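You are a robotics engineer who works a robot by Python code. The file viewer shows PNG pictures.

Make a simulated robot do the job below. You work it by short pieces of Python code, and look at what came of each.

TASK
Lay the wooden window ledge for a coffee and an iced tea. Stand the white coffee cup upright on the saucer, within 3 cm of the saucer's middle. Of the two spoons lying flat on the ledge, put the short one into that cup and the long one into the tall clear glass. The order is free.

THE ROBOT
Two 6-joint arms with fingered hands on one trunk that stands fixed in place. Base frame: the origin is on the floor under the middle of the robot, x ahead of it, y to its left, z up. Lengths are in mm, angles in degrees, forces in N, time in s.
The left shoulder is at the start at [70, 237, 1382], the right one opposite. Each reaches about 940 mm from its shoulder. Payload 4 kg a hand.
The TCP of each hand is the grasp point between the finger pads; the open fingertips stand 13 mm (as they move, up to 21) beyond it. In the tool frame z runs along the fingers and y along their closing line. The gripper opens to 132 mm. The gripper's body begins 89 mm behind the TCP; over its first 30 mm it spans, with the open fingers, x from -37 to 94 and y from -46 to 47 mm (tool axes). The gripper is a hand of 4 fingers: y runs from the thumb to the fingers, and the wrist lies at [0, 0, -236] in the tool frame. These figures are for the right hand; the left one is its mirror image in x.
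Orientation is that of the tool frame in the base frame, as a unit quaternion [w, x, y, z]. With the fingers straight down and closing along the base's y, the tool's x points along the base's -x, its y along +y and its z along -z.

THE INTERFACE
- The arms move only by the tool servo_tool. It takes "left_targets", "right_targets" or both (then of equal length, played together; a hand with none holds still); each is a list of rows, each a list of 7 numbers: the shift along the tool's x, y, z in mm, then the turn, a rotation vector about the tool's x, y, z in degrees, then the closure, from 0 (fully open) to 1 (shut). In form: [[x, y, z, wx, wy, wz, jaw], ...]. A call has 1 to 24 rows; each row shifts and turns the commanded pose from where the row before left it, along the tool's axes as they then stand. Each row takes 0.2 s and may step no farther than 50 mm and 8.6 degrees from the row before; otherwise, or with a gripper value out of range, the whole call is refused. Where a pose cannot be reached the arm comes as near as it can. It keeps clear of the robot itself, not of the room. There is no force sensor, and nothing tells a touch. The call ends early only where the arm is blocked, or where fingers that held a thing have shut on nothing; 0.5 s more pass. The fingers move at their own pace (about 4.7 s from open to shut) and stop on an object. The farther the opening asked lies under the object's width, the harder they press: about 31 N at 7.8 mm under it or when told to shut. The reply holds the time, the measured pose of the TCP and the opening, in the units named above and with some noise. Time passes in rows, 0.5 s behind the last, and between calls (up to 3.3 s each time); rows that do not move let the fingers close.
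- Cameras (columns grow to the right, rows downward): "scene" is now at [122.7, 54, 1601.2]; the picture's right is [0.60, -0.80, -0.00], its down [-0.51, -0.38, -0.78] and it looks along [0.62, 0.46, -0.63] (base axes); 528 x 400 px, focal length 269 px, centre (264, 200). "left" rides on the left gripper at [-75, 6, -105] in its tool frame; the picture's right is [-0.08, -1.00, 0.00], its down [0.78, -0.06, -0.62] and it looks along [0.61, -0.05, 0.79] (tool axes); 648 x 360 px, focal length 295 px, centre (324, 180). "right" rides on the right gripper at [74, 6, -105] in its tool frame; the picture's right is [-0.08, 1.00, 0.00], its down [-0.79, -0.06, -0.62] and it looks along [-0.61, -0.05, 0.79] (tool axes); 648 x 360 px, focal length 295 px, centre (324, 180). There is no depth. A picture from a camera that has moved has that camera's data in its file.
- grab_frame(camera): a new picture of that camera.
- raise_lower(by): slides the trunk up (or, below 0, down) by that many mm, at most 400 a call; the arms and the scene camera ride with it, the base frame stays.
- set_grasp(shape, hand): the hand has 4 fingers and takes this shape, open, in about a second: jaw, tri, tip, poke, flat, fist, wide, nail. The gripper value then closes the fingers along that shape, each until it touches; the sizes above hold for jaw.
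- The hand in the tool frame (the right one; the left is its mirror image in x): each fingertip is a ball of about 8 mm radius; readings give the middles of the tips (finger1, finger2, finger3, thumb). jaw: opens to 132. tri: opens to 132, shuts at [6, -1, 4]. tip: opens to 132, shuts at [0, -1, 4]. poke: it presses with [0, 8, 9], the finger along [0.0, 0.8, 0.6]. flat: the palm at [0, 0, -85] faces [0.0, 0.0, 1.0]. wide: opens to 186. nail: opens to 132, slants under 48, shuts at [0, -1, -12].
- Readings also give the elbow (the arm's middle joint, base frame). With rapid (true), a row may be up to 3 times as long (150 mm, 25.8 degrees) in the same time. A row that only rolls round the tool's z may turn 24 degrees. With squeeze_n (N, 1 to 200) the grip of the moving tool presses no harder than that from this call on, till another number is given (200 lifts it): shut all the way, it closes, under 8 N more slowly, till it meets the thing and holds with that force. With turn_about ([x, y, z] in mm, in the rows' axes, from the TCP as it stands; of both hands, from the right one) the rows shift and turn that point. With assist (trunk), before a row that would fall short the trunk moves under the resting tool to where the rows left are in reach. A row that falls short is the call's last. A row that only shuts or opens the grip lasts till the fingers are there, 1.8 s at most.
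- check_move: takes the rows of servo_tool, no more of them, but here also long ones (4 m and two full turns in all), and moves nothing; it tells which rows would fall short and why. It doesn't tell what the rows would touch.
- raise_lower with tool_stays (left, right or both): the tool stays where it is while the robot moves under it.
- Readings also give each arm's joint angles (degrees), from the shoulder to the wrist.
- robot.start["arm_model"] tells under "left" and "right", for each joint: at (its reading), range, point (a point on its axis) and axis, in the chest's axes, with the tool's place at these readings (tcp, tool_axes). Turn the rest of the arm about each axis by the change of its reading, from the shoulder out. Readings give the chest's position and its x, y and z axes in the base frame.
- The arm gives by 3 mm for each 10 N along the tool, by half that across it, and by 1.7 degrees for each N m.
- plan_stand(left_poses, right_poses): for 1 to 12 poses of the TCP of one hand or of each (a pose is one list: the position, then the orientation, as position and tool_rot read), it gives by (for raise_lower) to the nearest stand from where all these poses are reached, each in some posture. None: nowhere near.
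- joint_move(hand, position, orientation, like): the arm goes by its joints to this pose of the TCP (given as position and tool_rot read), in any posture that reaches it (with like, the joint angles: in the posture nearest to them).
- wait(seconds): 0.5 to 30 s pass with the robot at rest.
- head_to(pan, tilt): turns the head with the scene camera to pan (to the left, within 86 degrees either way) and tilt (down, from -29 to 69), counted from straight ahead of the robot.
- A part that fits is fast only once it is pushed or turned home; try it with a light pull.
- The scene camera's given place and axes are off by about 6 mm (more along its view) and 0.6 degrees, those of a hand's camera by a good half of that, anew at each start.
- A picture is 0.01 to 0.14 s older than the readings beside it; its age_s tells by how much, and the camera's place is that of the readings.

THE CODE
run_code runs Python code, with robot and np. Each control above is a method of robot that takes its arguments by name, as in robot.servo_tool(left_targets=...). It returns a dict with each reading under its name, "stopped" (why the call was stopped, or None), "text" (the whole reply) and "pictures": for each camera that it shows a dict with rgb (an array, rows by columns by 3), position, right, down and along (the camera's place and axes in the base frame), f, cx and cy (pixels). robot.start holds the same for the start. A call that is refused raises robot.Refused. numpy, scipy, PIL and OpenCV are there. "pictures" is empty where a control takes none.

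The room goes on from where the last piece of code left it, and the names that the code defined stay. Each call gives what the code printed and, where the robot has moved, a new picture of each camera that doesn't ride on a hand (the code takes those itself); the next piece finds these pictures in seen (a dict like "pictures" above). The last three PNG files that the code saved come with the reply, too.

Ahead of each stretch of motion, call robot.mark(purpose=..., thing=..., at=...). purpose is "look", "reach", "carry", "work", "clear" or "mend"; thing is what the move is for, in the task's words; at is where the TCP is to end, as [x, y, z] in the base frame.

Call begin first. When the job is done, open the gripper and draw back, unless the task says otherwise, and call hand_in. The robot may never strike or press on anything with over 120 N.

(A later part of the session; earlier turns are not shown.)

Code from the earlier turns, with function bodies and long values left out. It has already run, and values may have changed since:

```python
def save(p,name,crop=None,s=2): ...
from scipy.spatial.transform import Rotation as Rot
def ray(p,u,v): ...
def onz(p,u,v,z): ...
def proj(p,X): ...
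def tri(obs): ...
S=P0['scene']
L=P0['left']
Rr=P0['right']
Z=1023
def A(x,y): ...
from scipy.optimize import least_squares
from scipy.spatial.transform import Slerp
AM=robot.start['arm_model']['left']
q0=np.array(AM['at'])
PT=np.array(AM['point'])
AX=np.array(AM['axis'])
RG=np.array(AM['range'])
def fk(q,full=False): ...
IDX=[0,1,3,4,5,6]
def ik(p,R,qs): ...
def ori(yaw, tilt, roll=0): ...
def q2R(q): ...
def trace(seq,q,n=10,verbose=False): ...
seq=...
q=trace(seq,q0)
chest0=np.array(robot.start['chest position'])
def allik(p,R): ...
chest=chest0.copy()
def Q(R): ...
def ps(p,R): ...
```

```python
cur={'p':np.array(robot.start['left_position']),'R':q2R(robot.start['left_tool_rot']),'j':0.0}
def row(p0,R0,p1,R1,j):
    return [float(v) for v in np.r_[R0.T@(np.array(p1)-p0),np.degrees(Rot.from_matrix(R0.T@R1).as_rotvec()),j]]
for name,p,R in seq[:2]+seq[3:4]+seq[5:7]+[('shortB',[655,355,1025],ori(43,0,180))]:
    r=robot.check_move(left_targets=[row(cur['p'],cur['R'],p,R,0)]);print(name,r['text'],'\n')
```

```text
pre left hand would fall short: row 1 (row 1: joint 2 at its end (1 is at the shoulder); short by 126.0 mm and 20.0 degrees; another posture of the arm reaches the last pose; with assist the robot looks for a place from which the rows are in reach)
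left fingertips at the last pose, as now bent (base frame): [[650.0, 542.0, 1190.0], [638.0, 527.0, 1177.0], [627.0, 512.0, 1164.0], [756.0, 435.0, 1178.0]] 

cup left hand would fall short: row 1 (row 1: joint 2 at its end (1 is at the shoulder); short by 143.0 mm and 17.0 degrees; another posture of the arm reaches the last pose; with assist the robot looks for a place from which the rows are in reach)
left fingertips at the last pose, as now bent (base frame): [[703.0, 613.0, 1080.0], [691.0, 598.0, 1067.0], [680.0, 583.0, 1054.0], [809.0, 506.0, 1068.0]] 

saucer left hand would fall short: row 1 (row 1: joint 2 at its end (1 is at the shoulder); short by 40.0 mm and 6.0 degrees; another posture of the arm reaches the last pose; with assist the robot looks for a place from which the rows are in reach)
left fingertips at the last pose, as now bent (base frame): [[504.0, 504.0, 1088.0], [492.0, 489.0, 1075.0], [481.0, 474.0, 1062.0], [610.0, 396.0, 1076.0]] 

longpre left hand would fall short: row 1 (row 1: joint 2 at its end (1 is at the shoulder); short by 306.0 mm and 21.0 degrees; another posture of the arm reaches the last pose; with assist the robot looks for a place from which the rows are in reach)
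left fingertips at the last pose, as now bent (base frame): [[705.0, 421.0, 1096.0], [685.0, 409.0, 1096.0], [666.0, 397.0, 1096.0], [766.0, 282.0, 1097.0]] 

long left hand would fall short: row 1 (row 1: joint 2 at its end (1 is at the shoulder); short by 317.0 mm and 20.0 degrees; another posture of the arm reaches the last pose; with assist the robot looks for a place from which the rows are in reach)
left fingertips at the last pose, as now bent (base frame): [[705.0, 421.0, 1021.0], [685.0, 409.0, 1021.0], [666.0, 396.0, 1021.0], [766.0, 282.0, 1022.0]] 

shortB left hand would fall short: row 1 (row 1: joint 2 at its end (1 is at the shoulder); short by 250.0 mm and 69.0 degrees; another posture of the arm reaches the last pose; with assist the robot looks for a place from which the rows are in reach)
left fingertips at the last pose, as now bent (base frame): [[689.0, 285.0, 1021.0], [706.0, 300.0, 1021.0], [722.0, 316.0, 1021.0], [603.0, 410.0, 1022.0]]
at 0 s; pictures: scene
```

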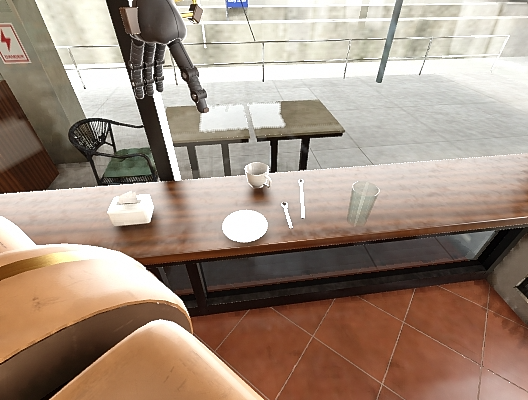

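```python
N=np.array([0.711,0.703,0])
print('floor frame',onz(S,400,290,0)@N,onz(S,300,303,0)@N, onz(Rr,650/2,460/2,0)@N)
for h in (30,45,60): 
    v=onz(S,235+425/12,150+375/12,Z+h)-[748,551,0];print(h,v,np.degrees(np.arctan2(v[1],v[0])),np.hypot(*v[:2]))
v=onz(S,235+360/12,150+312/12,Z+60)-[748,551,0];print(v,np.degrees(np.arctan2(v[1],v[0])),np.hypot(*v[:2]))
chest=chest0+[0,0,65]
Rc=ori(65,38,180);pc=np.array([748,551,1070.])
for pv,Rv in [([620,400,1270],ori(55,48,180)),([600,420,1280],ori(50,55,180)),([660,410,1250],ori(60,42,180))]:
    qv,e=ik(np.array(pv,float),Rv,[40,20,0,90,0,-90,-50]);print(np.round(qv),e)
    a=fk(q0)[0];b=np.array(pv)
    for s in np.linspace(0,1,9):
        p,R=fk(q0+(qv-q0)*s);u=np.clip((p-a)@(b-a)/((b-a)@(b-a)),0,1)
        print('  ',np.round(p),round(p@N),'dev',round(np.linalg.norm(p-a-u*(b-a))),np.round(R[:,2],2))
q=trace([('pre',pc-110*Rc[:,2],Rc),('cup',pc,Rc),('lift',[730,540,1120],Rc),('ab',[555,445,1115],ori(55,38,180)),('saucer',[549,442,1076],ori(55,38,180)),('up',[540,420,1140],ori(55,42,180)),('spre',[650,355,1110],ori(43,8,180)),('short',[655,355,1025],ori(43,0,180)),('sup',[655,355,1075],ori(43,0,180))],qv)
for yw in (-45,-25,0):
    print(yw)
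    trace([('c_ab',[570,430,1230],ori(yw,65)),('c_in',[570,430,1125],ori(yw,65)),('c_ab',[570,430,1200],ori(yw,65)),('lpre',[725,347,1130],ori(32.5,0,180)),('long',[725,347,1025],ori(32.5,0,180)),('lup',[725,347,1100],ori(32.5,0,180)),('gl_above',[800,170,1340],ori(yw,75)),('gl_in',[800,170,1200],ori(yw,75))],q)
```

```text
floor frame 1005.3547021610383 1006.263041339254 1014.4683334948439
30 [  13.403  -48.427 1053.   ] -74.52971707610524 50.247545115836274
45 [  -4.073  -60.701 1068.   ] -93.83914277220951 60.83752251581469
60 [ -21.55   -72.975 1083.   ] -106.45206250255356 76.09034346585531
[  -7.244  -39.78  1083.   ] -100.32037977044997 40.43425067923494
[  34.    4.    0.  111.  -35. -108.  -59.] 3.4819969185625094e-12
   [ 415.  495. 1502.] 643 dev 0 [ 0. -0. -1.]
   [ 517.  470. 1474.] 698 dev 58 [ 0.45 -0.32 -0.84]
   [ 599.  450. 1502.] 743 dev 138 [ 0.77 -0.49 -0.41]
   [ 649.  465. 1552.] 788 dev 208 [ 0.91 -0.41  0.1 ]
   [ 666.  512. 1578.] 834 dev 243 [ 0.89 -0.08  0.46]
   [ 666.  564. 1548.] 870 dev 242 [0.78 0.36 0.51]
   [ 659.  578. 1464.] 875 dev 208 [0.66 0.71 0.25]
   [ 648.  525. 1356.] 829 dev 131 [ 0.55  0.81 -0.21]
   [ 620.  400. 1270.] 722 dev 0 [ 0.43  0.61 -0.67]
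[  28.    9.    0.  119.  -31. -104.  -61.] 2.8822459524931097e-12
   [ 415.  495. 1502.] 643 dev 0 [ 0. -0. -1.]
   [ 511.  462. 1466.] 688 dev 52 [ 0.41 -0.32 -0.85]
   [ 590.  430. 1485.] 722 dev 128 [ 0.72 -0.52 -0.46]
   [ 639.  430. 1531.] 757 dev 194 [ 0.88 -0.48  0.03]
   [ 659.  466. 1562.] 796 dev 226 [ 0.9  -0.19  0.4 ]
   [ 658.  517. 1547.] 831 dev 222 [0.83 0.23 0.51]
   [ 648.  544. 1476.] 843 dev 186 [0.74 0.6  0.31]
   [ 631.  515. 1374.] 811 dev 115 [ 0.64  0.76 -0.11]
   [ 600.  420. 1280.] 722 dev 0 [ 0.53  0.63 -0.57]
[  41.    6.    0.   97.  -32. -109.  -51.] 6.261182192963973e-13
   [ 415.  495. 1502.] 643 dev 0 [ 0. -0. -1.]
   [ 520.  480. 1489.] 707 dev 66 [ 0.48 -0.31 -0.82]
   [ 604.  479. 1530.] 766 dev 155 [ 0.81 -0.46 -0.37]
   [ 652.  516. 1581.] 827 dev 230 [ 0.93 -0.33  0.14]
   [ 670.  581. 1595.] 885 dev 271 [0.88 0.04 0.47]
   [ 675.  637. 1545.] 928 dev 277 [0.75 0.48 0.46]
   [ 679.  639. 1443.] 932 dev 243 [0.61 0.78 0.14]
   [ 680.  560. 1329.] 877 dev 153 [ 0.49  0.81 -0.32]
   [ 660.  410. 1250.] 757 dev 0 [ 0.33  0.58 -0.74]
pre [ 45.  14.   0.  70. -21. -93. -39.] err 0.0 margin [107.  30.  50. 134.   7. 123.] minJ6 93 turn 6 elbow [ 338.  323. 1223.]
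cup [ 50.  17.   0.  45. -20. -73. -34.] err 0.0 margin [111.  37.  43. 143.  23. 134.] minJ6 73 turn 0 elbow [ 352.  342. 1250.]
lift [ 46.  18.   0.  60. -18. -84. -38.] err 0.0 margin [112.  40.  45. 144.  31. 134.] minJ6 75 turn 0 elbow [ 339.  347. 1235.]
ab [  13.   21.    0.  113.  -10. -104.  -40.] err 0.0 margin [ 79.  41.  31. 147.  11. 132.] minJ6 87 turn 10 elbow [ 178.  364. 1128.]
saucer [  9.  19.   0. 112. -12. -99. -39.] err 0.0 margin [ 75.  42.  31. 152.  12. 132.] minJ6 99 turn 0 elbow [ 156.  355. 1118.]
up [  12.   14.    0.  120.  -20. -106.  -45.] err 0.0 margin [ 76.  37.  24. 144.   9. 127.] minJ6 99 turn 4 elbow [ 174.  326. 1114.]
spre [  39.   12.    0.   81.    5. -114.  -52.] err 0.0 margin [ 81.  35.  27. 147.   1. 120.] minJ6 107 turn 36 elbow [ 317.  314. 1197.]
short [  40.   13.    0.   65.   10. -105.  -53.] err 0.0 margin [105.  35.  63. 154.   1. 119.] minJ6 105 turn 8 elbow [ 320.  316. 1201.]
sup [  43.   13.    0.   69.   11. -112.  -52.] err 0.0 margin [106.  36.  63. 153.   3. 119.] minJ6 106 turn 0 elbow [ 329.  320. 1211.]
-45
c_ab [-19.  90.   0.  97. 160. -36.   3.] err 5.5 margin [ 47.  41.  47.   4.   1. 130.] minJ6 36 turn 108 elbow [  99.  596. 1437.]
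c_in [ -7.  63.   0.  90. 124. -46.  15.] err 2.4 margin [ 46.  57.  46.   2.  69. 156.] minJ6 35 turn 0 elbow [  81.  556. 1280.]
c_ab [-14.  81.   0.  97. 145. -38.  11.] err 0.0 margin [ 52.  66.  47.  19.  69. 156.] minJ6 38 turn 0 elbow [  86.  591. 1383.]
lpre [  60.   10.    0.   46.    5. -106.  -65.] err 0.0 margin [ 71.  33.  44.  50.   3. 107.] minJ6 60 turn 116 elbow [ 392.  301. 1300.]
long [ 58.  10.   0.  32.   5. -91. -66.] err 0.0 margin [110.  33.  30. 159.  10. 106.] minJ6 91 turn 0 elbow [ 387.  297. 1288.]
lup [  59.   10.    0.   43.    5. -103.  -65.] err 0.0 margin [111.  33.  32. 159.  12. 107.] minJ6 92 turn 0 elbow [ 388.  300. 1292.]
gl_above [ 46.  12.   0.  80.  61. -68.  50.] err 0.0 margin [103.  34.  33.  98.  11. 116.] minJ6 68 turn 120 elbow [ 344.  312. 1226.]
gl_in [ 37.  11.   0.  71.  68. -58.  33.] err 0.0 margin [103.  34.  65.  96.  48. 124.] minJ6 58 turn 0 elbow [ 305.  305. 1184.]
-25
c_ab [-21.  90.   0. 109. 125.  -8.  46.] err 36.8 margin [ 45.  41.  35.  32.   2. 126.] minJ6 8 turn 124 elbow [  99.  596. 1436.]
c_in [-23.  73.   0. 106. 116. -11.  39.] err 33.1 margin [ 34.  57.  35. -59. 104. 116.] minJ6 5 turn 0 elbow [  58.  581. 1340.]
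c_ab [-26.  90.   0. 108. 162.  -5.   8.] err 25.4 margin [ 33.  57.  36. -65. 106. 110.] minJ6 5 turn 0 elbow [  98.  596. 1434.]
lpre [  60.   10.    0.   46.    5. -106.  -65.] err 0.0 margin [ 45.  33.  38.  29.   4. 107.] minJ6 17 turn 132 elbow [ 392.  301. 1300.]
long [ 58.  10.   0.  32.   5. -91. -66.] err 0.0 margin [110.  33.  30. 159.  10. 106.] minJ6 91 turn 0 elbow [ 387.  297. 1288.]
lup [  59.   10.    0.   43.    5. -103.  -65.] err 0.0 margin [111.  33.  32. 159.  12. 107.] minJ6 92 turn 0 elbow [ 388.  300. 1292.]
gl_above [ 40.   5.   0.  93.  32. -62.  70.] err 0.0 margin [106.  28.  40. 108.  11. 102.] minJ6 62 turn 135 elbow [ 321.  266. 1192.]
gl_in [ 29.   4.   0.  86.  39. -46.  57.] err 0.0 margin [ 95.  27.  51. 125.  54. 103.] minJ6 46 turn 0 elbow [ 269.  262. 1149.]
0
c_ab [-22.  90.   0. 127.   5. -38. 176.] err 18.0 margin [44. 42. 17. 91.  3. -4.] minJ6 19 turn 144 elbow [  99.  596. 1435.]
c_in [-20.  61.   0. 119.   8. -31. 144.] err 14.8 margin [ 37.  57.  18. 156.  78. -14.] minJ6 31 turn 0 elbow [  38.  550. 1272.]
c_ab [-27.  90.   0. 125.  -4. -36. 183.] err 8.1 margin [ 36.  57.  19. 156.  79. -15.] minJ6 32 turn 0 elbow [  98.  596. 1433.]
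lpre [ -74.  170.    0.   46. -183.  -60.  294.] err 2.2 margin [  -8.  -23.   24.  -19.   55. -133.] minJ6 11 turn 153 elbow [ 418.  301. 1512.]
long [ -90.  170.    0.   32. -180.  -58.  293.] err 0.0 margin [ -24.  -23.   30.  -19.   56. -122.] minJ6 57 turn 0 elbow [ 423.  297. 1417.]
lup [ -78.  170.    0.   43. -182.  -58.  294.] err 0.0 margin [ -22.  -23.   32.  -18.   57. -122.] minJ6 57 turn 0 elbow [ 421.  300. 1489.]
gl_above [-47. 191.   0.  98.   9. -40. 272.] err 0.0 margin [  -8.  -44.   45.   -9.   59. -134.] minJ6 29 turn 154 elbow [ 349.  167. 1662.]
gl_in [-66. 190.   0.  90.  10. -51. 270.] err 0.0 margin [  -0.  -44.   47.  154.   64. -100.] minJ6 41 turn 0 elbow [ 405.  175. 1561.]
at 0 s; pictures: none, as the robot has not moved
```

```python
LOG=[]
def rd(r,sync=False):
    global last,chest
    last=r;chest=np.array(r['chest position'])
    p=np.array(r['left_position']);R=q2R(r['left_tool_rot'])
    if sync: cur['p']=p;cur['R']=R
    print('t',r['clock'],'stopped',r['stopped'],'p',p,'dp',np.round(p-cur['p'],1),'dR',np.round(np.degrees(Rot.from_matrix(cur['R'].T@R).as_rotvec()),1),'w',r['left_gripper_width'],'q',r['left_joint angles'],'chest',r['chest position'])
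    print(' tips',r['left_fingertips'])
def grab(c,n=4):
    ps_=[robot.grab_frame(camera=c)['pictures'][c] for i in range(n)]
    p=dict(ps_[-1]);p['rgb']=np.mean([x['rgb'].astype(float) for x in ps_],0).round().astype(np.uint8)
    for k in('position','right','down','along'): p[k]=np.mean([x[k] for x in ps_],0)
    return p
robot.mark(purpose='reach',thing='white coffee cup',at=[748,551,1070])
r=robot.raise_lower(by=65);rd(r,True)
Rv=ori(55,48,180)
try:
    r=robot.joint_move(hand='left',position=[620,400,1270],orientation=Q(Rv),like=[34,4,0,111,-35,-108,-59]);rd(r,True)
    L1=grab('left');S1=grab('scene');r1=r;save(L1,'a.png');save(S1,'b.png',None,2.5)
except robot.Refused as e: print(e)
```

```text
t 1.4 stopped None p [ 415.9  494.2 1500.6] dp [0. 0. 0.] dR [0. 0. 0.] w 131.7 q [6.1, 134.4, 0.0, 94.9, -45.3, 92.7, -86.5] chest [0.1, -0.6, 1447.0]
 tips [[-23.3, 74.4, 5.2], [-0.3, 74.0, 5.2], [22.6, 74.0, 5.1], [0.0, -75.8, 4.6]]
it found no way there; nothing moved
at 1 s; pictures: scene
```

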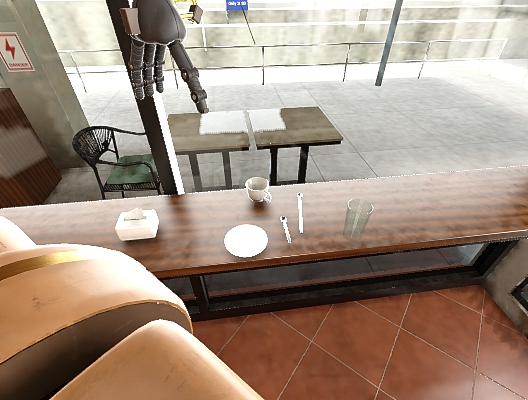

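```python
S1=grab('scene');L1=grab('left');r1=last
rng=np.random.default_rng(0);res=[]
a=fk(q0)[0];pre=pc-110*Rc[:,2]
def evalq(qv):
    b,Rb=fk(qv);dev=0;mn=0;zmin=1e9
    for s in np.linspace(0,1,11)[1:-1]:
        p,R=fk(q0+(qv-q0)*s);u=np.clip((p-a)@(b-a)/((b-a)@(b-a)),0,1)
        dev=max(dev,np.linalg.norm(p-a-u*(b-a)));mn=max(mn,p@N)
    return dev,mn
for i in range(900):
    pv=np.round(rng.uniform([520,380,1180],[720,580,1450]),-1);yw=round(rng.uniform(20,70));ti=round(rng.uniform(35,85))
    qv,e=ik(pv,ori(yw,ti,180),[30,20,0,100,0,-90,-50])
    m=np.minimum(qv-RG[:,0],RG[:,1]-qv)[IDX].min()
    if e>1 or m<7: continue
    dev,mn=evalq(qv)
    res.append((round(np.linalg.norm(pv-a)+np.linalg.norm(pre-pv)),round(dev),round(mn),list(map(int,pv)),yw,ti,list(map(int,qv))))
for x in sorted([x for x in res if x[1]<185 and x[2]<880])[:15]: print(x)
print()
for x in sorted(res,key=lambda x:x[1])[:10]: print(x)
```

```text
(462, 172, 818, [620, 510, 1270], 32, 80, [3, 43, 0, 119, -14, -62, -33])
(466, 146, 806, [650, 460, 1250], 26, 82, [5, 31, 0, 116, -18, -53, -43])
(466, 149, 830, [640, 520, 1230], 24, 83, [-1, 46, 0, 111, -17, -44, -27])
(466, 150, 797, [640, 460, 1260], 21, 80, [3, 40, 0, 119, -8, -53, -41])
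(467, 137, 874, [700, 510, 1200], 26, 84, [10, 30, 0, 98, -23, -38, -38])
(469, 178, 832, [620, 530, 1250], 31, 77, [1, 49, 0, 116, -9, -60, -30])
(471, 155, 764, [610, 450, 1320], 21, 82, [2, 50, 0, 128, -5, -61, -34])
(471, 171, 805, [610, 520, 1340], 28, 85, [0, 63, 0, 123, -8, -61, -19])
(471, 183, 780, [590, 460, 1360], 39, 80, [16, 28, 0, 130, -21, -83, -52])
(472, 142, 794, [630, 460, 1210], 30, 84, [0, 26, 0, 115, -31, -50, -37])
(472, 156, 780, [610, 440, 1280], 42, 84, [9, 13, 0, 121, -40, -65, -49])
(473, 157, 859, [670, 520, 1270], 32, 83, [11, 35, 0, 109, -18, -54, -39])
(474, 157, 859, [660, 530, 1200], 25, 78, [3, 41, 0, 105, -11, -44, -36])
(474, 162, 828, [620, 540, 1250], 27, 83, [-4, 54, 0, 115, -16, -50, -18])
(476, 182, 755, [550, 490, 1260], 37, 85, [-8, 43, 0, 129, -29, -68, -23])

(514, 126, 807, [670, 400, 1210], 37, 84, [10, 4, 0, 107, -48, -50, -44])
(498, 127, 781, [660, 410, 1270], 23, 85, [8, 21, 0, 118, -21, -51, -52])
(516, 130, 737, [590, 430, 1180], 22, 85, [-10, 29, 0, 120, -33, -41, -29])
(505, 134, 841, [700, 420, 1250], 38, 84, [17, 7, 0, 104, -44, -54, -47])
(513, 135, 726, [600, 380, 1300], 33, 85, [6, 5, 0, 129, -36, -61, -60])
(467, 137, 874, [700, 510, 1200], 26, 84, [10, 30, 0, 98, -23, -38, -38])
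(516, 138, 832, [700, 410, 1200], 24, 78, [12, 15, 0, 106, -21, -48, -55])
(508, 138, 781, [630, 390, 1270], 48, 84, [13, -4, 0, 114, -60, -61, -50])
(513, 139, 772, [640, 390, 1240], 27, 79, [6, 13, 0, 120, -25, -58, -56])
(483, 141, 879, [690, 540, 1230], 21, 84, [7, 42, 0, 100, -11, -35, -37])
at 1 s; pictures: none, as the robot has not moved
```

```python
Rc=ori(62,42,180);pre=pc-120*Rc[:,2];res=[]
for i in range(1500):
    pv=np.round(rng.uniform([580,370,1180],[700,480,1330]),-1);yw=round(rng.uniform(35,66));ti=round(rng.uniform(42,72))
    Rv=ori(yw,ti,180)
    qv,e=ik(pv,Rv,[30,20,0,100,0,-90,-50])
    m=np.minimum(qv-RG[:,0],RG[:,1]-qv)[IDX].min()
    if e>1 or m<7 or qv[1]<6: continue
    dev,mn=evalq(qv)
    res.append((round(np.linalg.norm(pv-a)+np.linalg.norm(pre-pv)+3*np.degrees(Rot.from_matrix(Rv.T@Rc).magnitude())),round(dev),round(mn),list(map(int,pv)),yw,ti,list(map(int,qv))))
print(pre)
for x in sorted([x for x in res if x[1]<190 and x[2]<880])[:12]: print(x)
```

```text
[ 710.303  480.103 1159.177]
(556, 187, 864, [650, 480, 1200], 42, 69, [14, 20, 0, 109, -25, -71, -46])
(558, 189, 820, [610, 450, 1240], 46, 70, [13, 14, 0, 118, -32, -79, -51])
(559, 188, 835, [620, 460, 1210], 45, 69, [12, 16, 0, 115, -30, -76, -47])
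(562, 188, 832, [620, 440, 1210], 51, 70, [14, 7, 0, 112, -43, -76, -48])
(562, 188, 879, [680, 460, 1190], 37, 66, [17, 18, 0, 105, -20, -68, -51])
(563, 185, 836, [630, 470, 1230], 39, 70, [11, 23, 0, 116, -20, -74, -48])
(563, 187, 856, [660, 450, 1250], 42, 69, [20, 14, 0, 111, -28, -76, -54])
(565, 181, 861, [660, 460, 1190], 40, 69, [14, 16, 0, 107, -27, -68, -48])
(566, 184, 834, [630, 470, 1240], 37, 70, [11, 26, 0, 117, -17, -74, -48])
(568, 184, 875, [680, 440, 1190], 46, 70, [19, 7, 0, 101, -39, -68, -46])
(570, 185, 812, [620, 420, 1270], 46, 70, [18, 6, 0, 119, -38, -81, -58])
(571, 175, 853, [660, 460, 1200], 38, 71, [13, 18, 0, 109, -25, -66, -48])
at 1 s; pictures: none, as the robot has not moved
```

```python
Rv=ori(45,70,180);pv=np.array([630,445,1250.])
qv,e=ik(pv,Rv,[30,20,0,100,0,-90,-50]);print(qv,evalq(qv))
robot.mark(purpose='reach',thing='white coffee cup',at=[748,551,1070])
try:
    r=robot.joint_move(hand='left',position=pv.tolist(),orientation=Q(Rv),like=qv.tolist());rd(r,True)
    L2=grab('left');S2=grab('scene');r2=r;save(L2,'a.png');save(S2,'b.png',None,2.5)
except robot.Refused as e: print(e)
```

```text
[ 16.995  12.773   0.    116.294 -32.856 -79.07  -53.348] (np.float64(186.55923236300453), np.float64(831.5796812499968))
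it found no way there; nothing moved
at 1 s; pictures: scene
```

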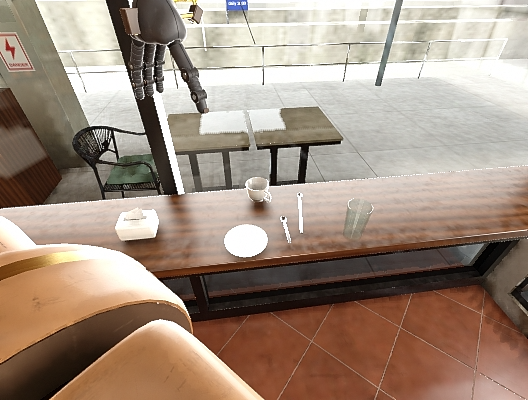

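```python
for pv,yw,ti in [([650,450,1240],38,74),([650,450,1240],32,77),([650,450,1240],28,82),([660,410,1260],25,85)]:
    Rv=ori(yw,ti,180);pv=np.array(pv,float)
    qv,e=ik(pv,Rv,[30,20,0,100,0,-90,-50]);print(np.round(qv),evalq(qv))
    try:
        r=robot.joint_move(hand='left',position=pv.tolist(),orientation=Q(Rv),like=qv.tolist());rd(r,True)
        L2=grab('left');S2=grab('scene');r2=r;save(L2,'a.png');save(S2,'b.png',None,2.5);break
    except robot.Refused as e: print(e)
```

```text
[ 14.  18.   0. 114. -27. -69. -51.] (np.float64(170.17290031437227), np.float64(832.5288643217858))
it found no way there; nothing moved
[ 10.  23.   0. 116. -22. -62. -49.] (np.float64(158.8454798515102), np.float64(818.6451369850226))
it found no way there; nothing moved
[  6.  26.   0. 116. -23. -54. -45.] (np.float64(143.6995717157452), np.float64(803.7303767596061))
it found no way there; nothing moved
[  8.  19.   0. 117. -25. -51. -52.] (np.float64(125.9421338613633), np.float64(783.1407916767233))
it found no way there; nothing moved
at 1 s; pictures: scene
```

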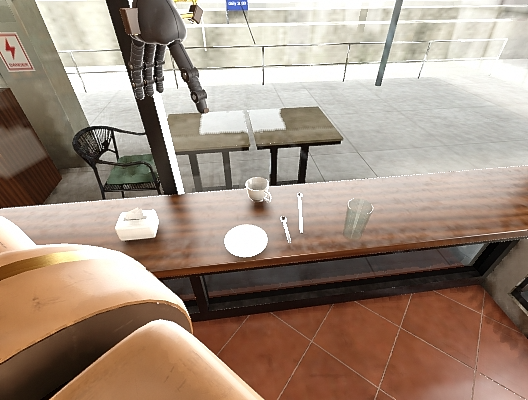

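```python
for pv,yw,ti,ro in [([650,450,1240],38,74,180),([650,450,1240],38,74,0),([600,450,1330],30,75,0),([620,400,1270],55,48,180)]:
    Rv=ori(yw,ti,ro)
    print(pv,yw,ti,ro,robot.check_move(left_targets=[row(cur['p'],cur['R'],pv,Rv,0)])['text'].split('\n')[0], ps(pv,Rv))
    print([(list(map(int,q)),m) for q,m in allik(pv,Rv)])
qv=np.array([14,18,0,114,-27,-69,-51.])
for s in np.linspace(0,1,9):
    p,R,pts=fk(q0+(qv-q0)*s,True);print(np.round(p),np.round(pts[5]),np.round(pts[3]),np.round(R[:,2],2))
```

```text
[650, 450, 1240] 38 74 180 left hand would fall short: row 1 (row 1: joint 2 at its end (1 is at the shoulder); short by 284.0 mm and 121.0 degrees; another posture of the arm reaches the last pose; with assist the robot looks for a place from which the rows are in reach) by: 0.0
[([14, 18, 0, 114, -27, -69, -51], 30), ([14, 18, 0, 114, 153, 69, 129], 11), ([-53, 162, 0, 114, 28, -68, 75], -15)]
[650, 450, 1240] 38 74 0 left hand would fall short: row 1 (row 1: joint 2 at its end (1 is at the shoulder); short by 61.0 mm and 14.0 degrees; another posture of the arm reaches the last pose; with assist the robot looks for a place from which the rows are in reach) by: 0.0
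[([14, 18, 0, 114, -27, -69, 129], 30), ([14, 18, 0, 114, 153, 69, -51], 11), ([-53, 162, 0, 114, -152, 68, 75], -15)]
[600, 450, 1330] 30 75 0 every row is in reach by: 0.0
[([13, 38, 0, 130, -7, -80, 132], 14), ([13, 38, 0, 130, 174, 80, -48], -10), ([-32, 142, 0, 130, -165, 70, 55], -1)]
[620, 400, 1270] 55 48 180 left hand would fall short: row 1 (row 1: joint 2 at its end (1 is at the shoulder); short by 247.0 mm and 100.0 degrees; another posture of the arm reaches the last pose; with assist the robot looks for a place from which the rows are in reach) by: 0.0
[([34, 4, 0, 111, -35, -108, -59], 7), ([34, 4, 0, 111, 145, 108, 121], 7), ([-39, 176, 0, 111, 84, -39, 47], -29)]
[ 415.  494. 1502.] [ 415.  494. 1738.] [  74.  492. 1700.] [ 0. -0. -1.]
[ 496.  463. 1454.] [ 420.  536. 1665.] [  79.  547. 1628.] [ 0.32 -0.31 -0.89]
[ 567.  431. 1444.] [ 427.  556. 1587.] [  87.  582. 1546.] [ 0.59 -0.53 -0.6 ]
[ 622.  417. 1459.] [ 436.  554. 1510.] [ 100.  594. 1457.] [ 0.79 -0.58 -0.22]
[ 659.  431. 1473.] [ 447.  531. 1441.] [ 115.  584. 1369.] [ 0.9  -0.42  0.14]
[ 678.  464. 1463.] [ 457.  491. 1383.] [ 133.  551. 1286.] [ 0.93 -0.11  0.34]
[ 682.  495. 1415.] [ 465.  438. 1340.] [ 151.  499. 1215.] [0.92 0.24 0.32]
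[ 673.  497. 1333.] [ 471.  377. 1314.] [ 168.  429. 1160.] [0.86 0.51 0.08]
[ 651.  453. 1239.] [ 472.  313. 1305.] [ 183.  347. 1124.] [ 0.76  0.59 -0.28]
at 1 s; pictures: scene
```

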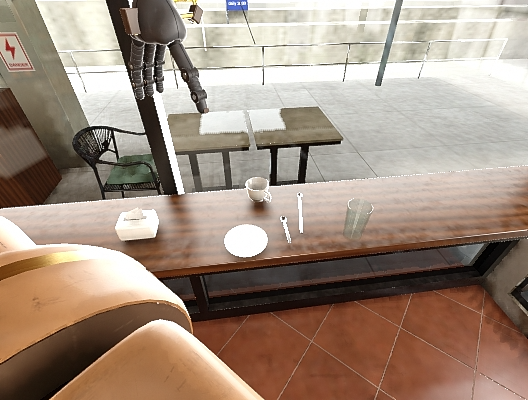

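```python
done=False
for pv,yw,ti,ro in [([600,410,1340],35,78,180),([600,410,1340],35,78,0),([640,440,1260],35,76,0),([600,380,1400],28,85,180),([600,380,1400],28,85,0)]:
    Rv=ori(yw,ti,ro);pv=np.array(pv,float)
    qv,e=ik(pv,Rv,[30,20,0,100,0,-90,-50 if ro else 130]);print(np.round(qv),evalq(qv))
    try:
        r=robot.joint_move(hand='left',position=pv.tolist(),orientation=Q(Rv),like=qv.tolist());rd(r,True)
        L2=grab('left');S2=grab('scene');r2=r;save(L2,'a.png');save(S2,'b.png',None,2.5);break
    except robot.Refused as e: print(e)
```

```text
[ 17.  15.   0. 131. -26. -80. -63.] (np.float64(168.7990375667733), np.float64(762.7942404126636))
it found no way there; nothing moved
[ 17.  15.   0. 131. -26. -80. 117.] (np.float64(168.848008461404), np.float64(762.7827864900679))
it found no way there; nothing moved
[ 12.  19.   0. 119. -25. -69. 127.] (np.float64(164.7058603663759), np.float64(811.3876708533356))
it found no way there; nothing moved
[ 20.  14.   0. 135. -22. -77. -69.] (np.float64(142.70654536747188), np.float64(731.2152926261148))
it found no way there; nothing moved
[ 20.  14.   0. 135. -22. -77. 111.] (np.float64(142.75349886681954), np.float64(731.1852953242569))
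it found no way there; nothing moved
at 1 s; pictures: scene
```

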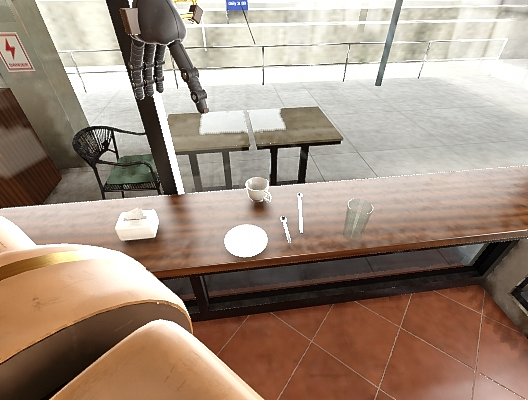

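```python
from scipy.interpolate import PchipInterpolator
qs0=np.array(last['left_joint angles'])
def rows_from(poses,j=None):
    p,R=cur['p'],cur['R'];out=[]
    for i,(p1,R1) in enumerate(poses):
        out.append(row(p,R,p1,R1,cur['j'] if j is None else (j[i] if hasattr(j,'__len__') else j)));p,R=np.array(p1,float),R1
    return out
def desc(q):
    p,R,pts=fk(q,True);z=R[:,2]
    return f"{np.round(q)} tcp {np.round(p)} head {np.degrees(np.arctan2(z[1],z[0])):.0f} tilt {np.degrees(np.arccos(-z[2])):.0f} wrist {np.round(pts[5])} n {p@N:.0f}"
qpre,_=ik(pre,Rc,[45,14,0,70,-20,-90,-40]);print(qpre)
keys=np.array([qs0,[-22,118,0,105,-30,35,-50],[-25,90,0,114,-15,-5,-20],[-5,55,0,114,0,-50,-30],[22,28,0,105,-5,-82,-45]])
sp=PchipInterpolator([0,.33,.55,.78,1],keys)
qq=sp(np.linspace(0,1,25))
for q in qq: print(desc(q))
rw=rows_from([fk(q) for q in qq[1:]])
print([round(np.linalg.norm(r_[3:6]),1) for r_ in rw],sum(np.linalg.norm(r_[3:6]) for r_ in rw))
print(robot.check_move(left_targets=rw)['text'])
```

```text
[ 40.523  12.973   0.     77.064 -23.789 -92.328 -40.868]
[  6. 134.   0.  95. -45.  93. -86.] tcp [ 415.  493. 1501.] head -127 tilt 0 wrist [ 415.  494. 1738.] n 642
[  1. 134.   0.  96. -44.  86. -82.] tcp [ 444.  481. 1463.] head -67 tilt 3 wrist [ 440.  491. 1699.] n 654
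[ -4. 133.   0.  97. -42.  78. -78.] tcp [ 469.  467. 1422.] head -67 tilt 6 wrist [ 459.  491. 1657.] n 662
[ -8. 131.   0.  98. -40.  71. -74.] tcp [ 489.  452. 1381.] head -67 tilt 11 wrist [ 472.  492. 1614.] n 666
[-12. 129.   0. 100. -39.  64. -69.] tcp [ 506.  437. 1344.] head -65 tilt 16 wrist [ 479.  494. 1571.] n 667
[-16. 127.   0. 101. -36.  57. -64.] tcp [ 520.  422. 1310.] head -63 tilt 21 wrist [ 481.  497. 1531.] n 666
[-19. 124.   0. 102. -34.  49. -60.] tcp [ 533.  408. 1284.] head -59 tilt 27 wrist [ 478.  499. 1495.] n 666
[-21. 121.   0. 104. -32.  42. -55.] tcp [ 546.  396. 1265.] head -55 tilt 33 wrist [ 472.  501. 1463.] n 667
[-22. 118.   0. 105. -30.  34. -50.] tcp [ 560.  388. 1254.] head -50 tilt 39 wrist [ 464.  501. 1438.] n 671
[-23. 114.   0. 107. -27.  27. -43.] tcp [ 572.  380. 1246.] head -45 tilt 45 wrist [ 453.  500. 1412.] n 674
[-24. 109.   0. 109. -24.  19. -36.] tcp [ 579.  374. 1237.] head -41 tilt 52 wrist [ 439.  497. 1382.] n 674
[-24. 103.   0. 111. -21.  12. -29.] tcp [ 585.  373. 1229.] head -36 tilt 58 wrist [ 423.  492. 1353.] n 678
[-25.  97.   0. 113. -18.   4. -23.] tcp [ 590.  380. 1220.] head -30 tilt 64 wrist [ 408.  487. 1326.] n 687
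[-25.  91.   0. 114. -16.  -3. -20.] tcp [ 596.  401. 1210.] head -23 tilt 67 wrist [ 395.  484. 1301.] n 705
[-24.  85.   0. 114. -13. -11. -20.] tcp [ 602.  432. 1201.] head -13 tilt 70 wrist [ 386.  483. 1282.] n 731
[-22.  79.   0. 114.  -9. -20. -22.] tcp [ 607.  464. 1199.] head -4 tilt 72 wrist [ 383.  479. 1271.] n 758
[-18.  72.   0. 114.  -5. -28. -24.] tcp [ 611.  492. 1199.] head 5 tilt 73 wrist [ 386.  472. 1266.] n 781
[-13.  66.   0. 114.  -2. -37. -26.] tcp [ 614.  512. 1199.] head 13 tilt 73 wrist [ 393.  462. 1267.] n 797
[ -8.  59.   0. 114.  -0. -45. -28.] tcp [ 617.  522. 1198.] head 19 tilt 72 wrist [ 404.  449. 1271.] n 805
[ -4.  53.   0. 114.  -0. -52. -31.] tcp [ 619.  524. 1197.] head 24 tilt 70 wrist [ 415.  435. 1276.] n 809
[  1.  48.   0. 113.  -0. -59. -33.] tcp [ 623.  525. 1194.] head 28 tilt 68 wrist [ 429.  423. 1283.] n 812
[  6.  43.   0. 112.  -0. -65. -36.] tcp [ 630.  523. 1191.] head 31 tilt 65 wrist [ 447.  412. 1292.] n 816
[ 11.  38.   0. 110.  -1. -71. -39.] tcp [ 639.  518. 1191.] head 34 tilt 61 wrist [ 467.  401. 1304.] n 818
[ 16.  33.   0. 108.  -3. -77. -42.] tcp [ 651.  509. 1195.] head 36 tilt 58 wrist [ 489.  390. 1319.] n 821
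[ 22.  28.   0. 105.  -5. -82. -45.] tcp [ 665.  497. 1206.] head 38 tilt 55 wrist [ 512.  377. 1340.] n 822
[np.float64(4.3), np.float64(5.4), np.float64(6.6), np.float64(7.8), np.float64(8.8), np.float64(9.8), np.float64(10.6), np.float64(11.2), np.float64(13.3), np.float64(15.7), np.float64(16.6), np.float64(15.9), np.float64(13.8), np.float64(12.2), np.float64(12.4), np.float64(11.8), np.float64(10.5), np.float64(8.7), np.float64(6.8), np.float64(6.1), np.float64(5.6), np.float64(5.0), np.float64(4.2), np.float64(3.3)] 226.33176292620928
left hand would fall short: row 13, 14, 15, 16, 17, 18, 19, 20, 21, 22, 23, 24 (row 13: the arm can't take that pose from this posture; short by 12.0 mm and 7.0 degrees; another posture of the arm reaches the last pose; with assist the robot looks for a place from which the rows are in reach)
left fingertips at the last pose, as now bent (base frame): [[710.0, 435.0, 1195.0], [718.0, 446.0, 1213.0], [726.0, 456.0, 1232.0], [616.0, 555.0, 1197.0]]
at 1 s; pictures: scene
```

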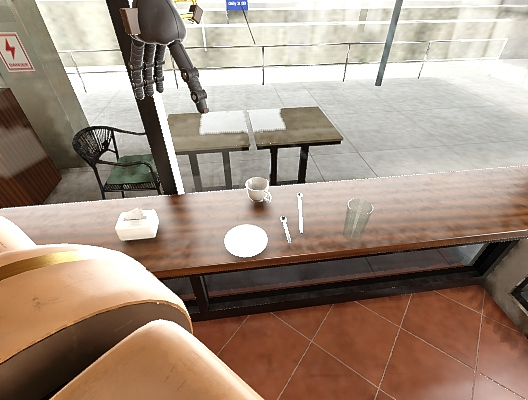

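```python
C=[[8,45,0,114,-5,-60,-33],[-3,60,0,112,-10,-40,-28],[-9,68,0,110,-20,-18,-22],[-6,68,0,104,-30,18,-25],[4,68,0,100,-45,45,-40],[14,68,0,100,-65,65,-50]]
for q in C: print(desc(np.array(q,float)),evalq(np.array(q,float)))
```

```text
[  8.  45.   0. 114.  -5. -60. -33.] tcp [ 648.  522. 1266.] head 29 tilt 76 wrist [ 447.  411. 1323.] n 827 (np.float64(174.59521407712498), np.float64(848.3099110712108))
[ -3.  60.   0. 112. -10. -40. -28.] tcp [ 645.  535. 1275.] head 19 tilt 84 wrist [ 422.  461. 1299.] n 835 (np.float64(146.927387845258), np.float64(833.9361980773316))
[ -9.  68.   0. 110. -20. -18. -22.] tcp [ 649.  485. 1281.] head -1 tilt 88 wrist [ 412.  487. 1290.] n 802 (np.float64(95.95294518225), np.float64(789.196600487562))
[ -6.  68.   0. 104. -30.  18. -25.] tcp [ 629.  399. 1283.] head -31 tilt 87 wrist [ 426.  520. 1295.] n 727 (np.float64(22.073698455810714), np.float64(717.2524764251045))
[  4.  68.   0. 100. -45.  45. -40.] tcp [ 598.  363. 1305.] head -51 tilt 79 wrist [ 451.  542. 1350.] n 680 (np.float64(33.41025219753512), np.float64(681.0611535966948))
[ 14.  68.   0. 100. -65.  65. -50.] tcp [ 576.  370. 1302.] head -56 tilt 61 wrist [ 462.  542. 1418.] n 670 (np.float64(53.361066727066216), np.float64(686.0474840705963))
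at 1 s; pictures: none, as the robot has not moved
```

```python
for q in C:
    pv,Rv=fk(np.array(q,float))
    try:
        r=robot.joint_move(hand='left',position=pv.tolist(),orientation=Q(Rv),like=[float(v) for v in q]);print('went',q);rd(r,True)
        L2=grab('left');S2=grab('scene');r2=r;save(L2,'a.png');save(S2,'b.png',None,2.5);break
    except robot.Refused as e: print(q,e)
```

```text
went [8, 45, 0, 114, -5, -60, -33]
t 6.5 stopped None p [ 648.7  521.7 1266.4] dp [0. 0. 0.] dR [0. 0. 0.] w 131.8 q [-44.3, 134.9, 0.0, 114.2, 2.1, -62.9, 64.7] chest [0.0, -0.6, 1447.0]
 tips [[-23.3, 74.4, 5.2], [-0.3, 74.0, 5.2], [22.6, 74.0, 5.1], [0.0, -75.8, 4.6]]
at 6 s; pictures: scene, a.png, b.png
```

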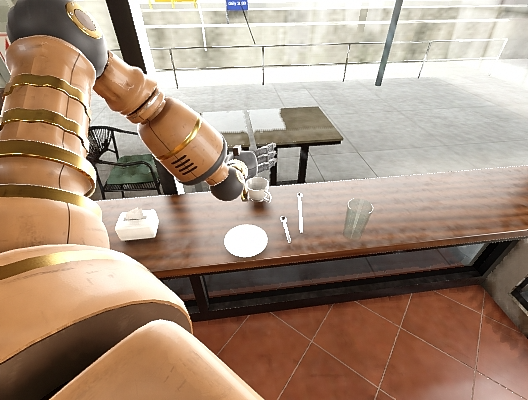

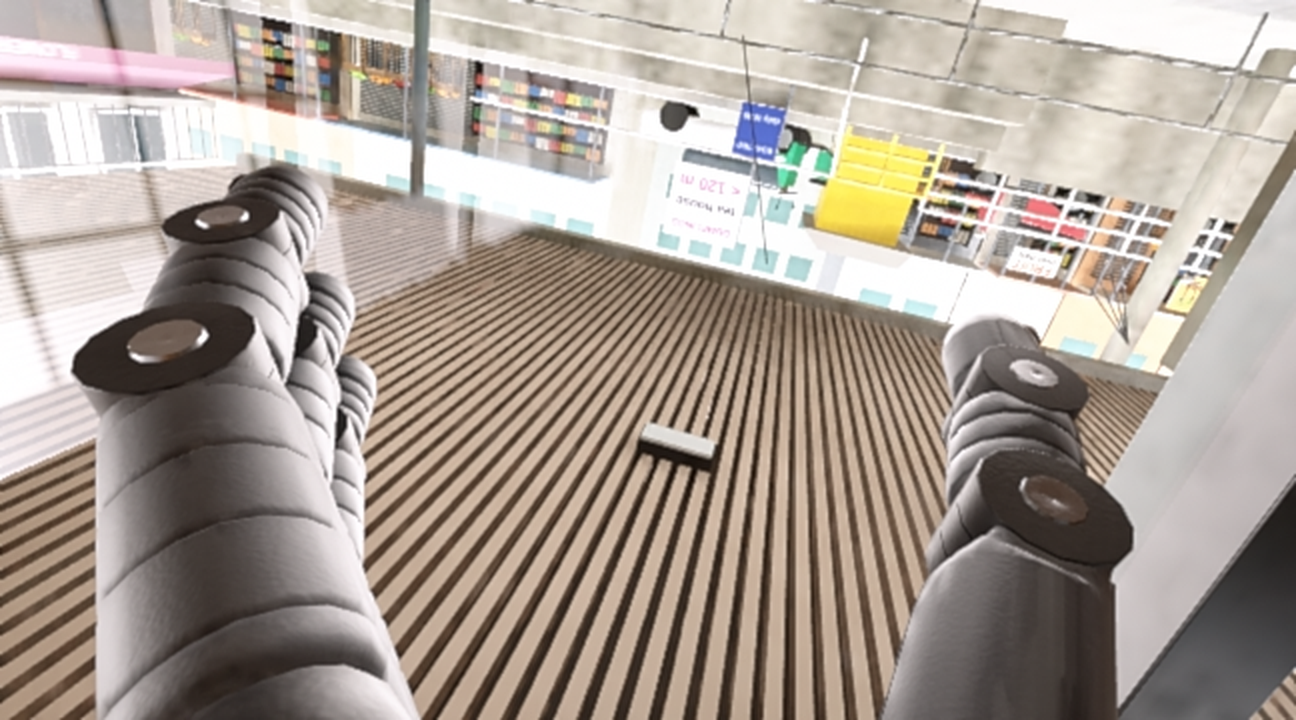

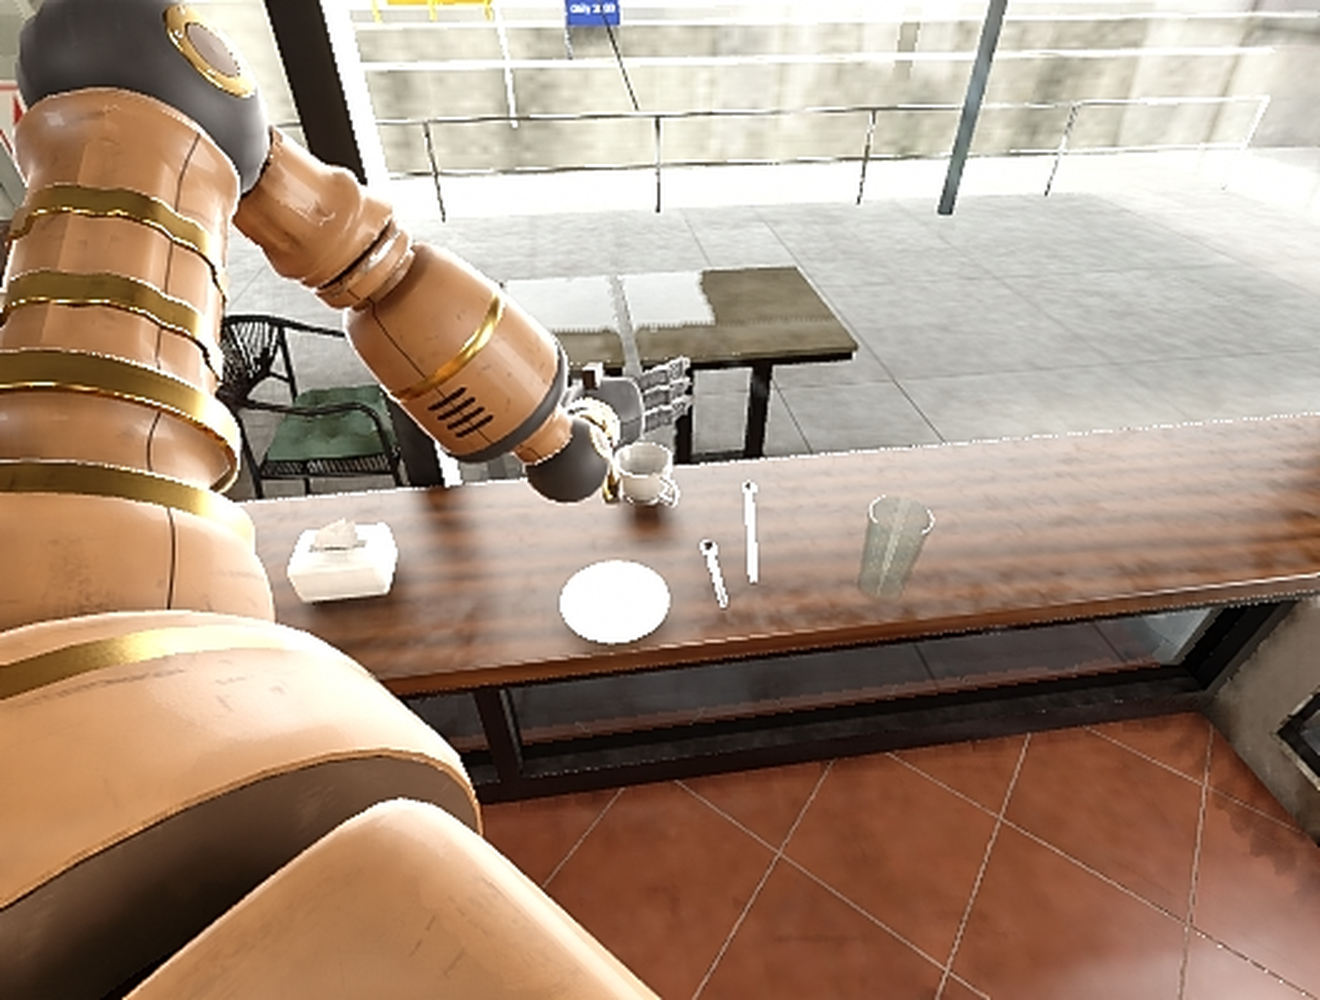

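```python
qn=np.array(last['left_joint angles']);print(desc(qn))
def evalq(qv,qa=None):
    qa=qn if qa is None else qa
    a=fk(qa)[0];b,Rb=fk(qv);dev=0;mn=0;zmin=1e9
    for s in np.linspace(0,1,15)[1:-1]:
        p,R=fk(qa+(qv-qa)*s);u=np.clip((p-a)@(b-a)/((b-a)@(b-a)),0,1)
        dev=max(dev,np.linalg.norm(p-a-u*(b-a)));mn=max(mn,max((p+R@[0,y,10])@N for y in(-85,85)));zmin=min(zmin,p[2])
    return round(dev),round(mn),round(min(a[2],b[2])-zmin)
for pv,yw,ti in [(pre,62,42),([680,450,1220],55,50),([660,450,1230],48,58),([650,450,1240],40,66),([650,470,1250],33,72),([640,420,1240],30,66)]:
    Rv=ori(yw,ti,180);qv,e=ik(np.array(pv,float),Rv,[30,20,0,100,0,-90,-50]);print(desc(qv),evalq(qv))
```

```text
[-44. 135.   0. 114.   2. -63.  65.] tcp [ 647.  521. 1266.] head 29 tilt 76 wrist [ 446.  411. 1324.] n 826
[ 41.  13.   0.  77. -24. -92. -41.] tcp [ 710.  480. 1159.] head 62 tilt 42 wrist [ 636.  340. 1335.] n 843 (316, 979, 13)
[ 35.  11.   0.  96. -28. -95. -50.] tcp [ 680.  450. 1220.] head 55 tilt 50 wrist [ 576.  302. 1372.] n 800 (248, 934, 19)
[ 26.  13.   0. 106. -27. -89. -54.] tcp [ 660.  450. 1230.] head 48 tilt 58 wrist [ 526.  301. 1355.] n 786 (199, 901, 15)
[ 19.  17.   0. 114. -23. -79. -55.] tcp [ 650.  450. 1240.] head 40 tilt 66 wrist [ 485.  311. 1336.] n 778 (159, 878, 16)
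[ 13.  28.   0. 116. -14. -70. -50.] tcp [ 650.  470. 1250.] head 33 tilt 72 wrist [ 461.  348. 1323.] n 793 (135, 875, 14)
[ 14.  21.   0. 120. -13. -77. -58.] tcp [ 640.  420. 1240.] head 30 tilt 66 wrist [ 453.  312. 1336.] n 750 (137, 869, 24)
at 6 s; pictures: none, as the robot has not moved
```

```python
for pv,yw,ti in [([655,450,1235],44,62),([650,450,1240],40,66),([650,470,1250],33,72),([640,420,1240],30,66),([640,440,1290],25,78)]:
    Rv=ori(yw,ti,180);pv=np.array(pv,float);qv,e=ik(pv,Rv,[30,20,0,100,0,-90,-50]);print(desc(qv),evalq(qv))
    if qv[1]>29: continue
    try:
        r=robot.joint_move(hand='left',position=pv.tolist(),orientation=Q(Rv),like=qv.tolist());rd(r,True)
        L3=grab('left');S3=grab('scene');r3=r;save(L3,'a.png');save(S3,'b.png',None,2.5);break
    except robot.Refused as e: print(e)
```

```text
[ 23.  15.   0. 110. -25. -84. -55.] tcp [ 655.  450. 1235.] head 44 tilt 62 wrist [ 505.  305. 1346.] n 782 (178, 887, 16)
it found no way there; nothing moved
[ 19.  17.   0. 114. -23. -79. -55.] tcp [ 650.  450. 1240.] head 40 tilt 66 wrist [ 485.  311. 1336.] n 778 (159, 878, 16)
it found no way there; nothing moved
[ 13.  28.   0. 116. -14. -70. -50.] tcp [ 650.  470. 1250.] head 33 tilt 72 wrist [ 461.  348. 1323.] n 793 (135, 875, 14)
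it found no way there; nothing moved
[ 14.  21.   0. 120. -13. -77. -58.] tcp [ 640.  420. 1240.] head 30 tilt 66 wrist [ 453.  312. 1336.] n 750 (137, 869, 24)
it found no way there; nothing moved
[ 10.  32.   0. 123. -10. -65. -51.] tcp [ 640.  440. 1290.] head 25 tilt 78 wrist [ 430.  342. 1339.] n 764 (105, 865, 12)
at 6 s; pictures: scene
```

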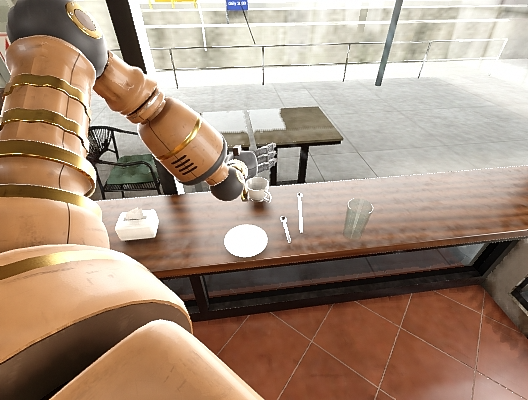

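```python
for s in np.linspace(0,1,7):
    q=qn+(np.array([14,21,0,114,-13,-77,-58.])-qn)*s;e=fk(q,True)[2][3];print(np.round(e),[np.round(proj(c,e)) for c in (S,S1,L,L1)])
try: robot.joint_move(hand='left',position=[2000,500,1300],orientation=Q(Rv))
except robot.Refused as e: print(e)
save(L1,'a.png')
print(tri([(L,337,252),(L1,337,252)]), onz(L,325,98,0))
```

```text
[ 269.  490. 1607.] [array([ 21., -25.]), array([51., 44.]), array([300., 921.]), array([312., 559.])]
[ 184.  558. 1559.] [array([-66.,  31.]), array([-26.,  91.]), array([183., 604.]), array([217., 455.])]
[ 116.  592. 1473.] [array([-94., 117.]), array([-54., 164.]), array([197., 440.]), array([218., 364.])]
[  80.  586. 1367.] [array([-65., 202.]), array([-33., 235.]), array([234., 340.]), array([245., 294.])]
[  83.  543. 1260.] [array([ -3., 264.]), array([ 21., 288.]), array([277., 270.]), array([283., 239.])]
[ 121.  466. 1176.] [array([ 70., 303.]), array([ 86., 321.]), array([327., 218.]), array([327., 193.])]
[ 181.  364. 1130.] [array([144., 323.]), array([153., 340.]), array([387., 179.]), array([382., 158.])]
it found no way there; nothing moved
(array([22024.723,  3358.895, 18638.458]), [array([-0.2, -0.1]), array([0.1, 0.1])]) [-147.987  445.933    0.   ]
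at 6 s; pictures: scene, a.png
```

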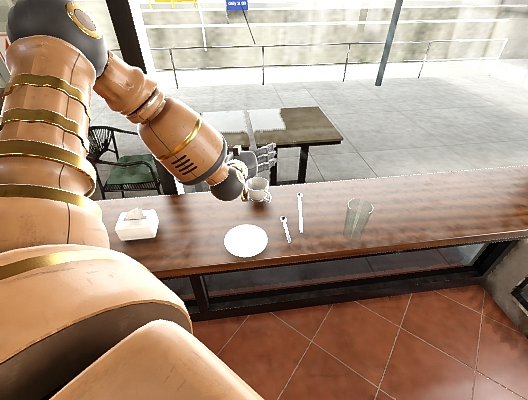

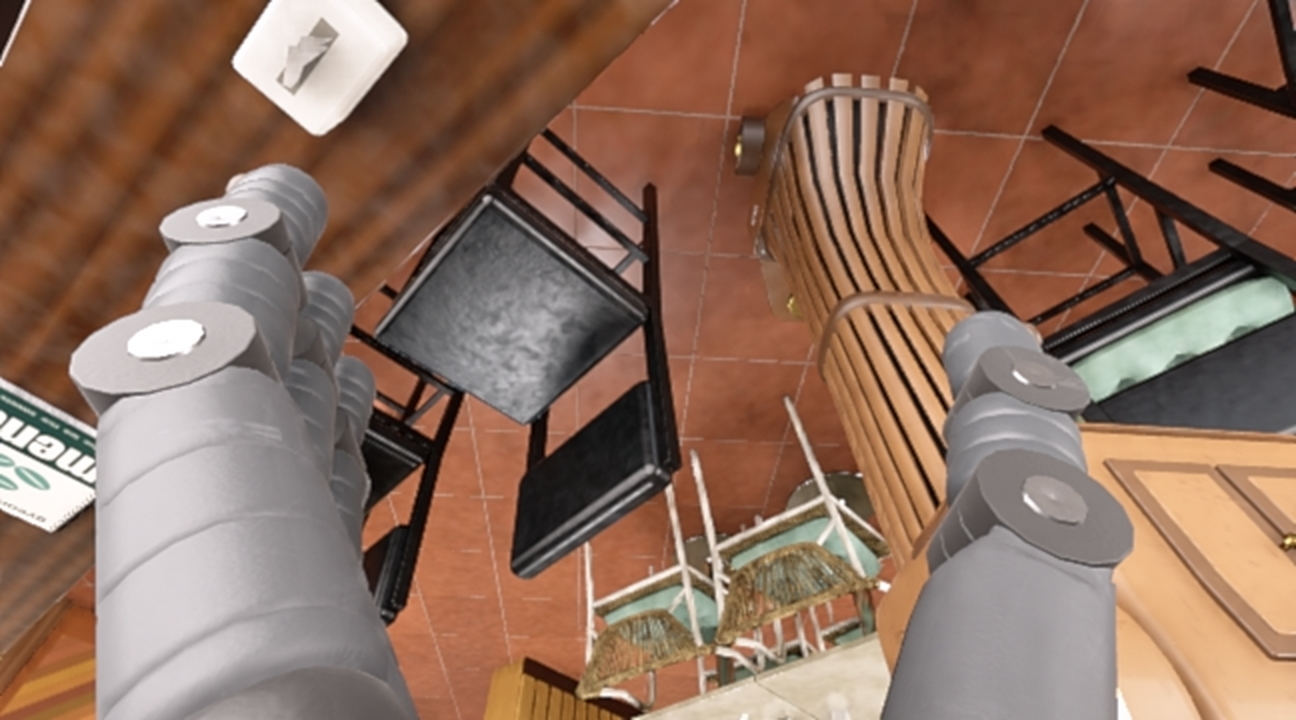

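```python
def jac(q):
    p,R=fk(q);J=[]
    for i in IDX:
        d=q.copy();d[i]+=0.01;p1,R1=fk(d);J.append(np.r_[(p1-p)/300,Rot.from_matrix(R1@R.T).as_rotvec()]/np.radians(0.01))
    return np.array(J).T
def wrist_ik(qa,R):
    def f(x):
        q=qa.copy();q[4:]=x;return Rot.from_matrix(R.T@fk(q)[1]).as_rotvec()
    q=qa.copy();q[4:]=least_squares(f,qa[4:]).x;return q
for yw,ti in [(29,76),(35,68),(40,60)]:
    qf=wrist_ik(np.array([-17,90,0,116,5,-65,15.]),ori(yw,ti,180));print(desc(qf))
    U,s_,Vt=np.linalg.svd(jac(qf));print(s_,Vt[-1]); print('J2 per world rot',np.linalg.pinv(jac(qf),rcond=0.02)[1])
print(Rot.from_matrix(Rc@cur['R'].T).as_rotvec(degrees=True))
```

```text
[-17.  90.   0. 116.  -1. -54.   9.] tcp [ 607.  584. 1287.] head 29 tilt 76 wrist [ 406.  473. 1344.] n 842
[2.609 2.326 1.502 0.572 0.429 0.   ] [-0.38   0.565 -0.    -0.086 -0.012  0.727]
J2 per world rot [ 0.184 -0.006  0.588 -0.03   0.938  0.019]
[-17.  90.   0. 116.   9. -59.   5.] tcp [ 586.  598. 1256.] head 35 tilt 68 wrist [ 406.  473. 1344.] n 837
[2.621 2.293 1.494 0.596 0.435 0.   ] [-0.393  0.584 -0.    -0.011  0.097  0.703]
J2 per world rot [ 0.134  0.033  0.557 -0.051  0.814 -0.045]
[-17.  90.   0. 116.  19. -63.   3.] tcp [ 563.  604. 1226.] head 40 tilt 60 wrist [ 406.  473. 1344.] n 825
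[2.619 2.258 1.49  0.628 0.434 0.   ] [ 0.401 -0.597  0.    -0.057 -0.199 -0.663]
J2 per world rot [ 0.083  0.051  0.53  -0.044  0.693 -0.079]
[-20.244  28.095  28.854]
at 6 s; pictures: none, as the robot has not moved
```

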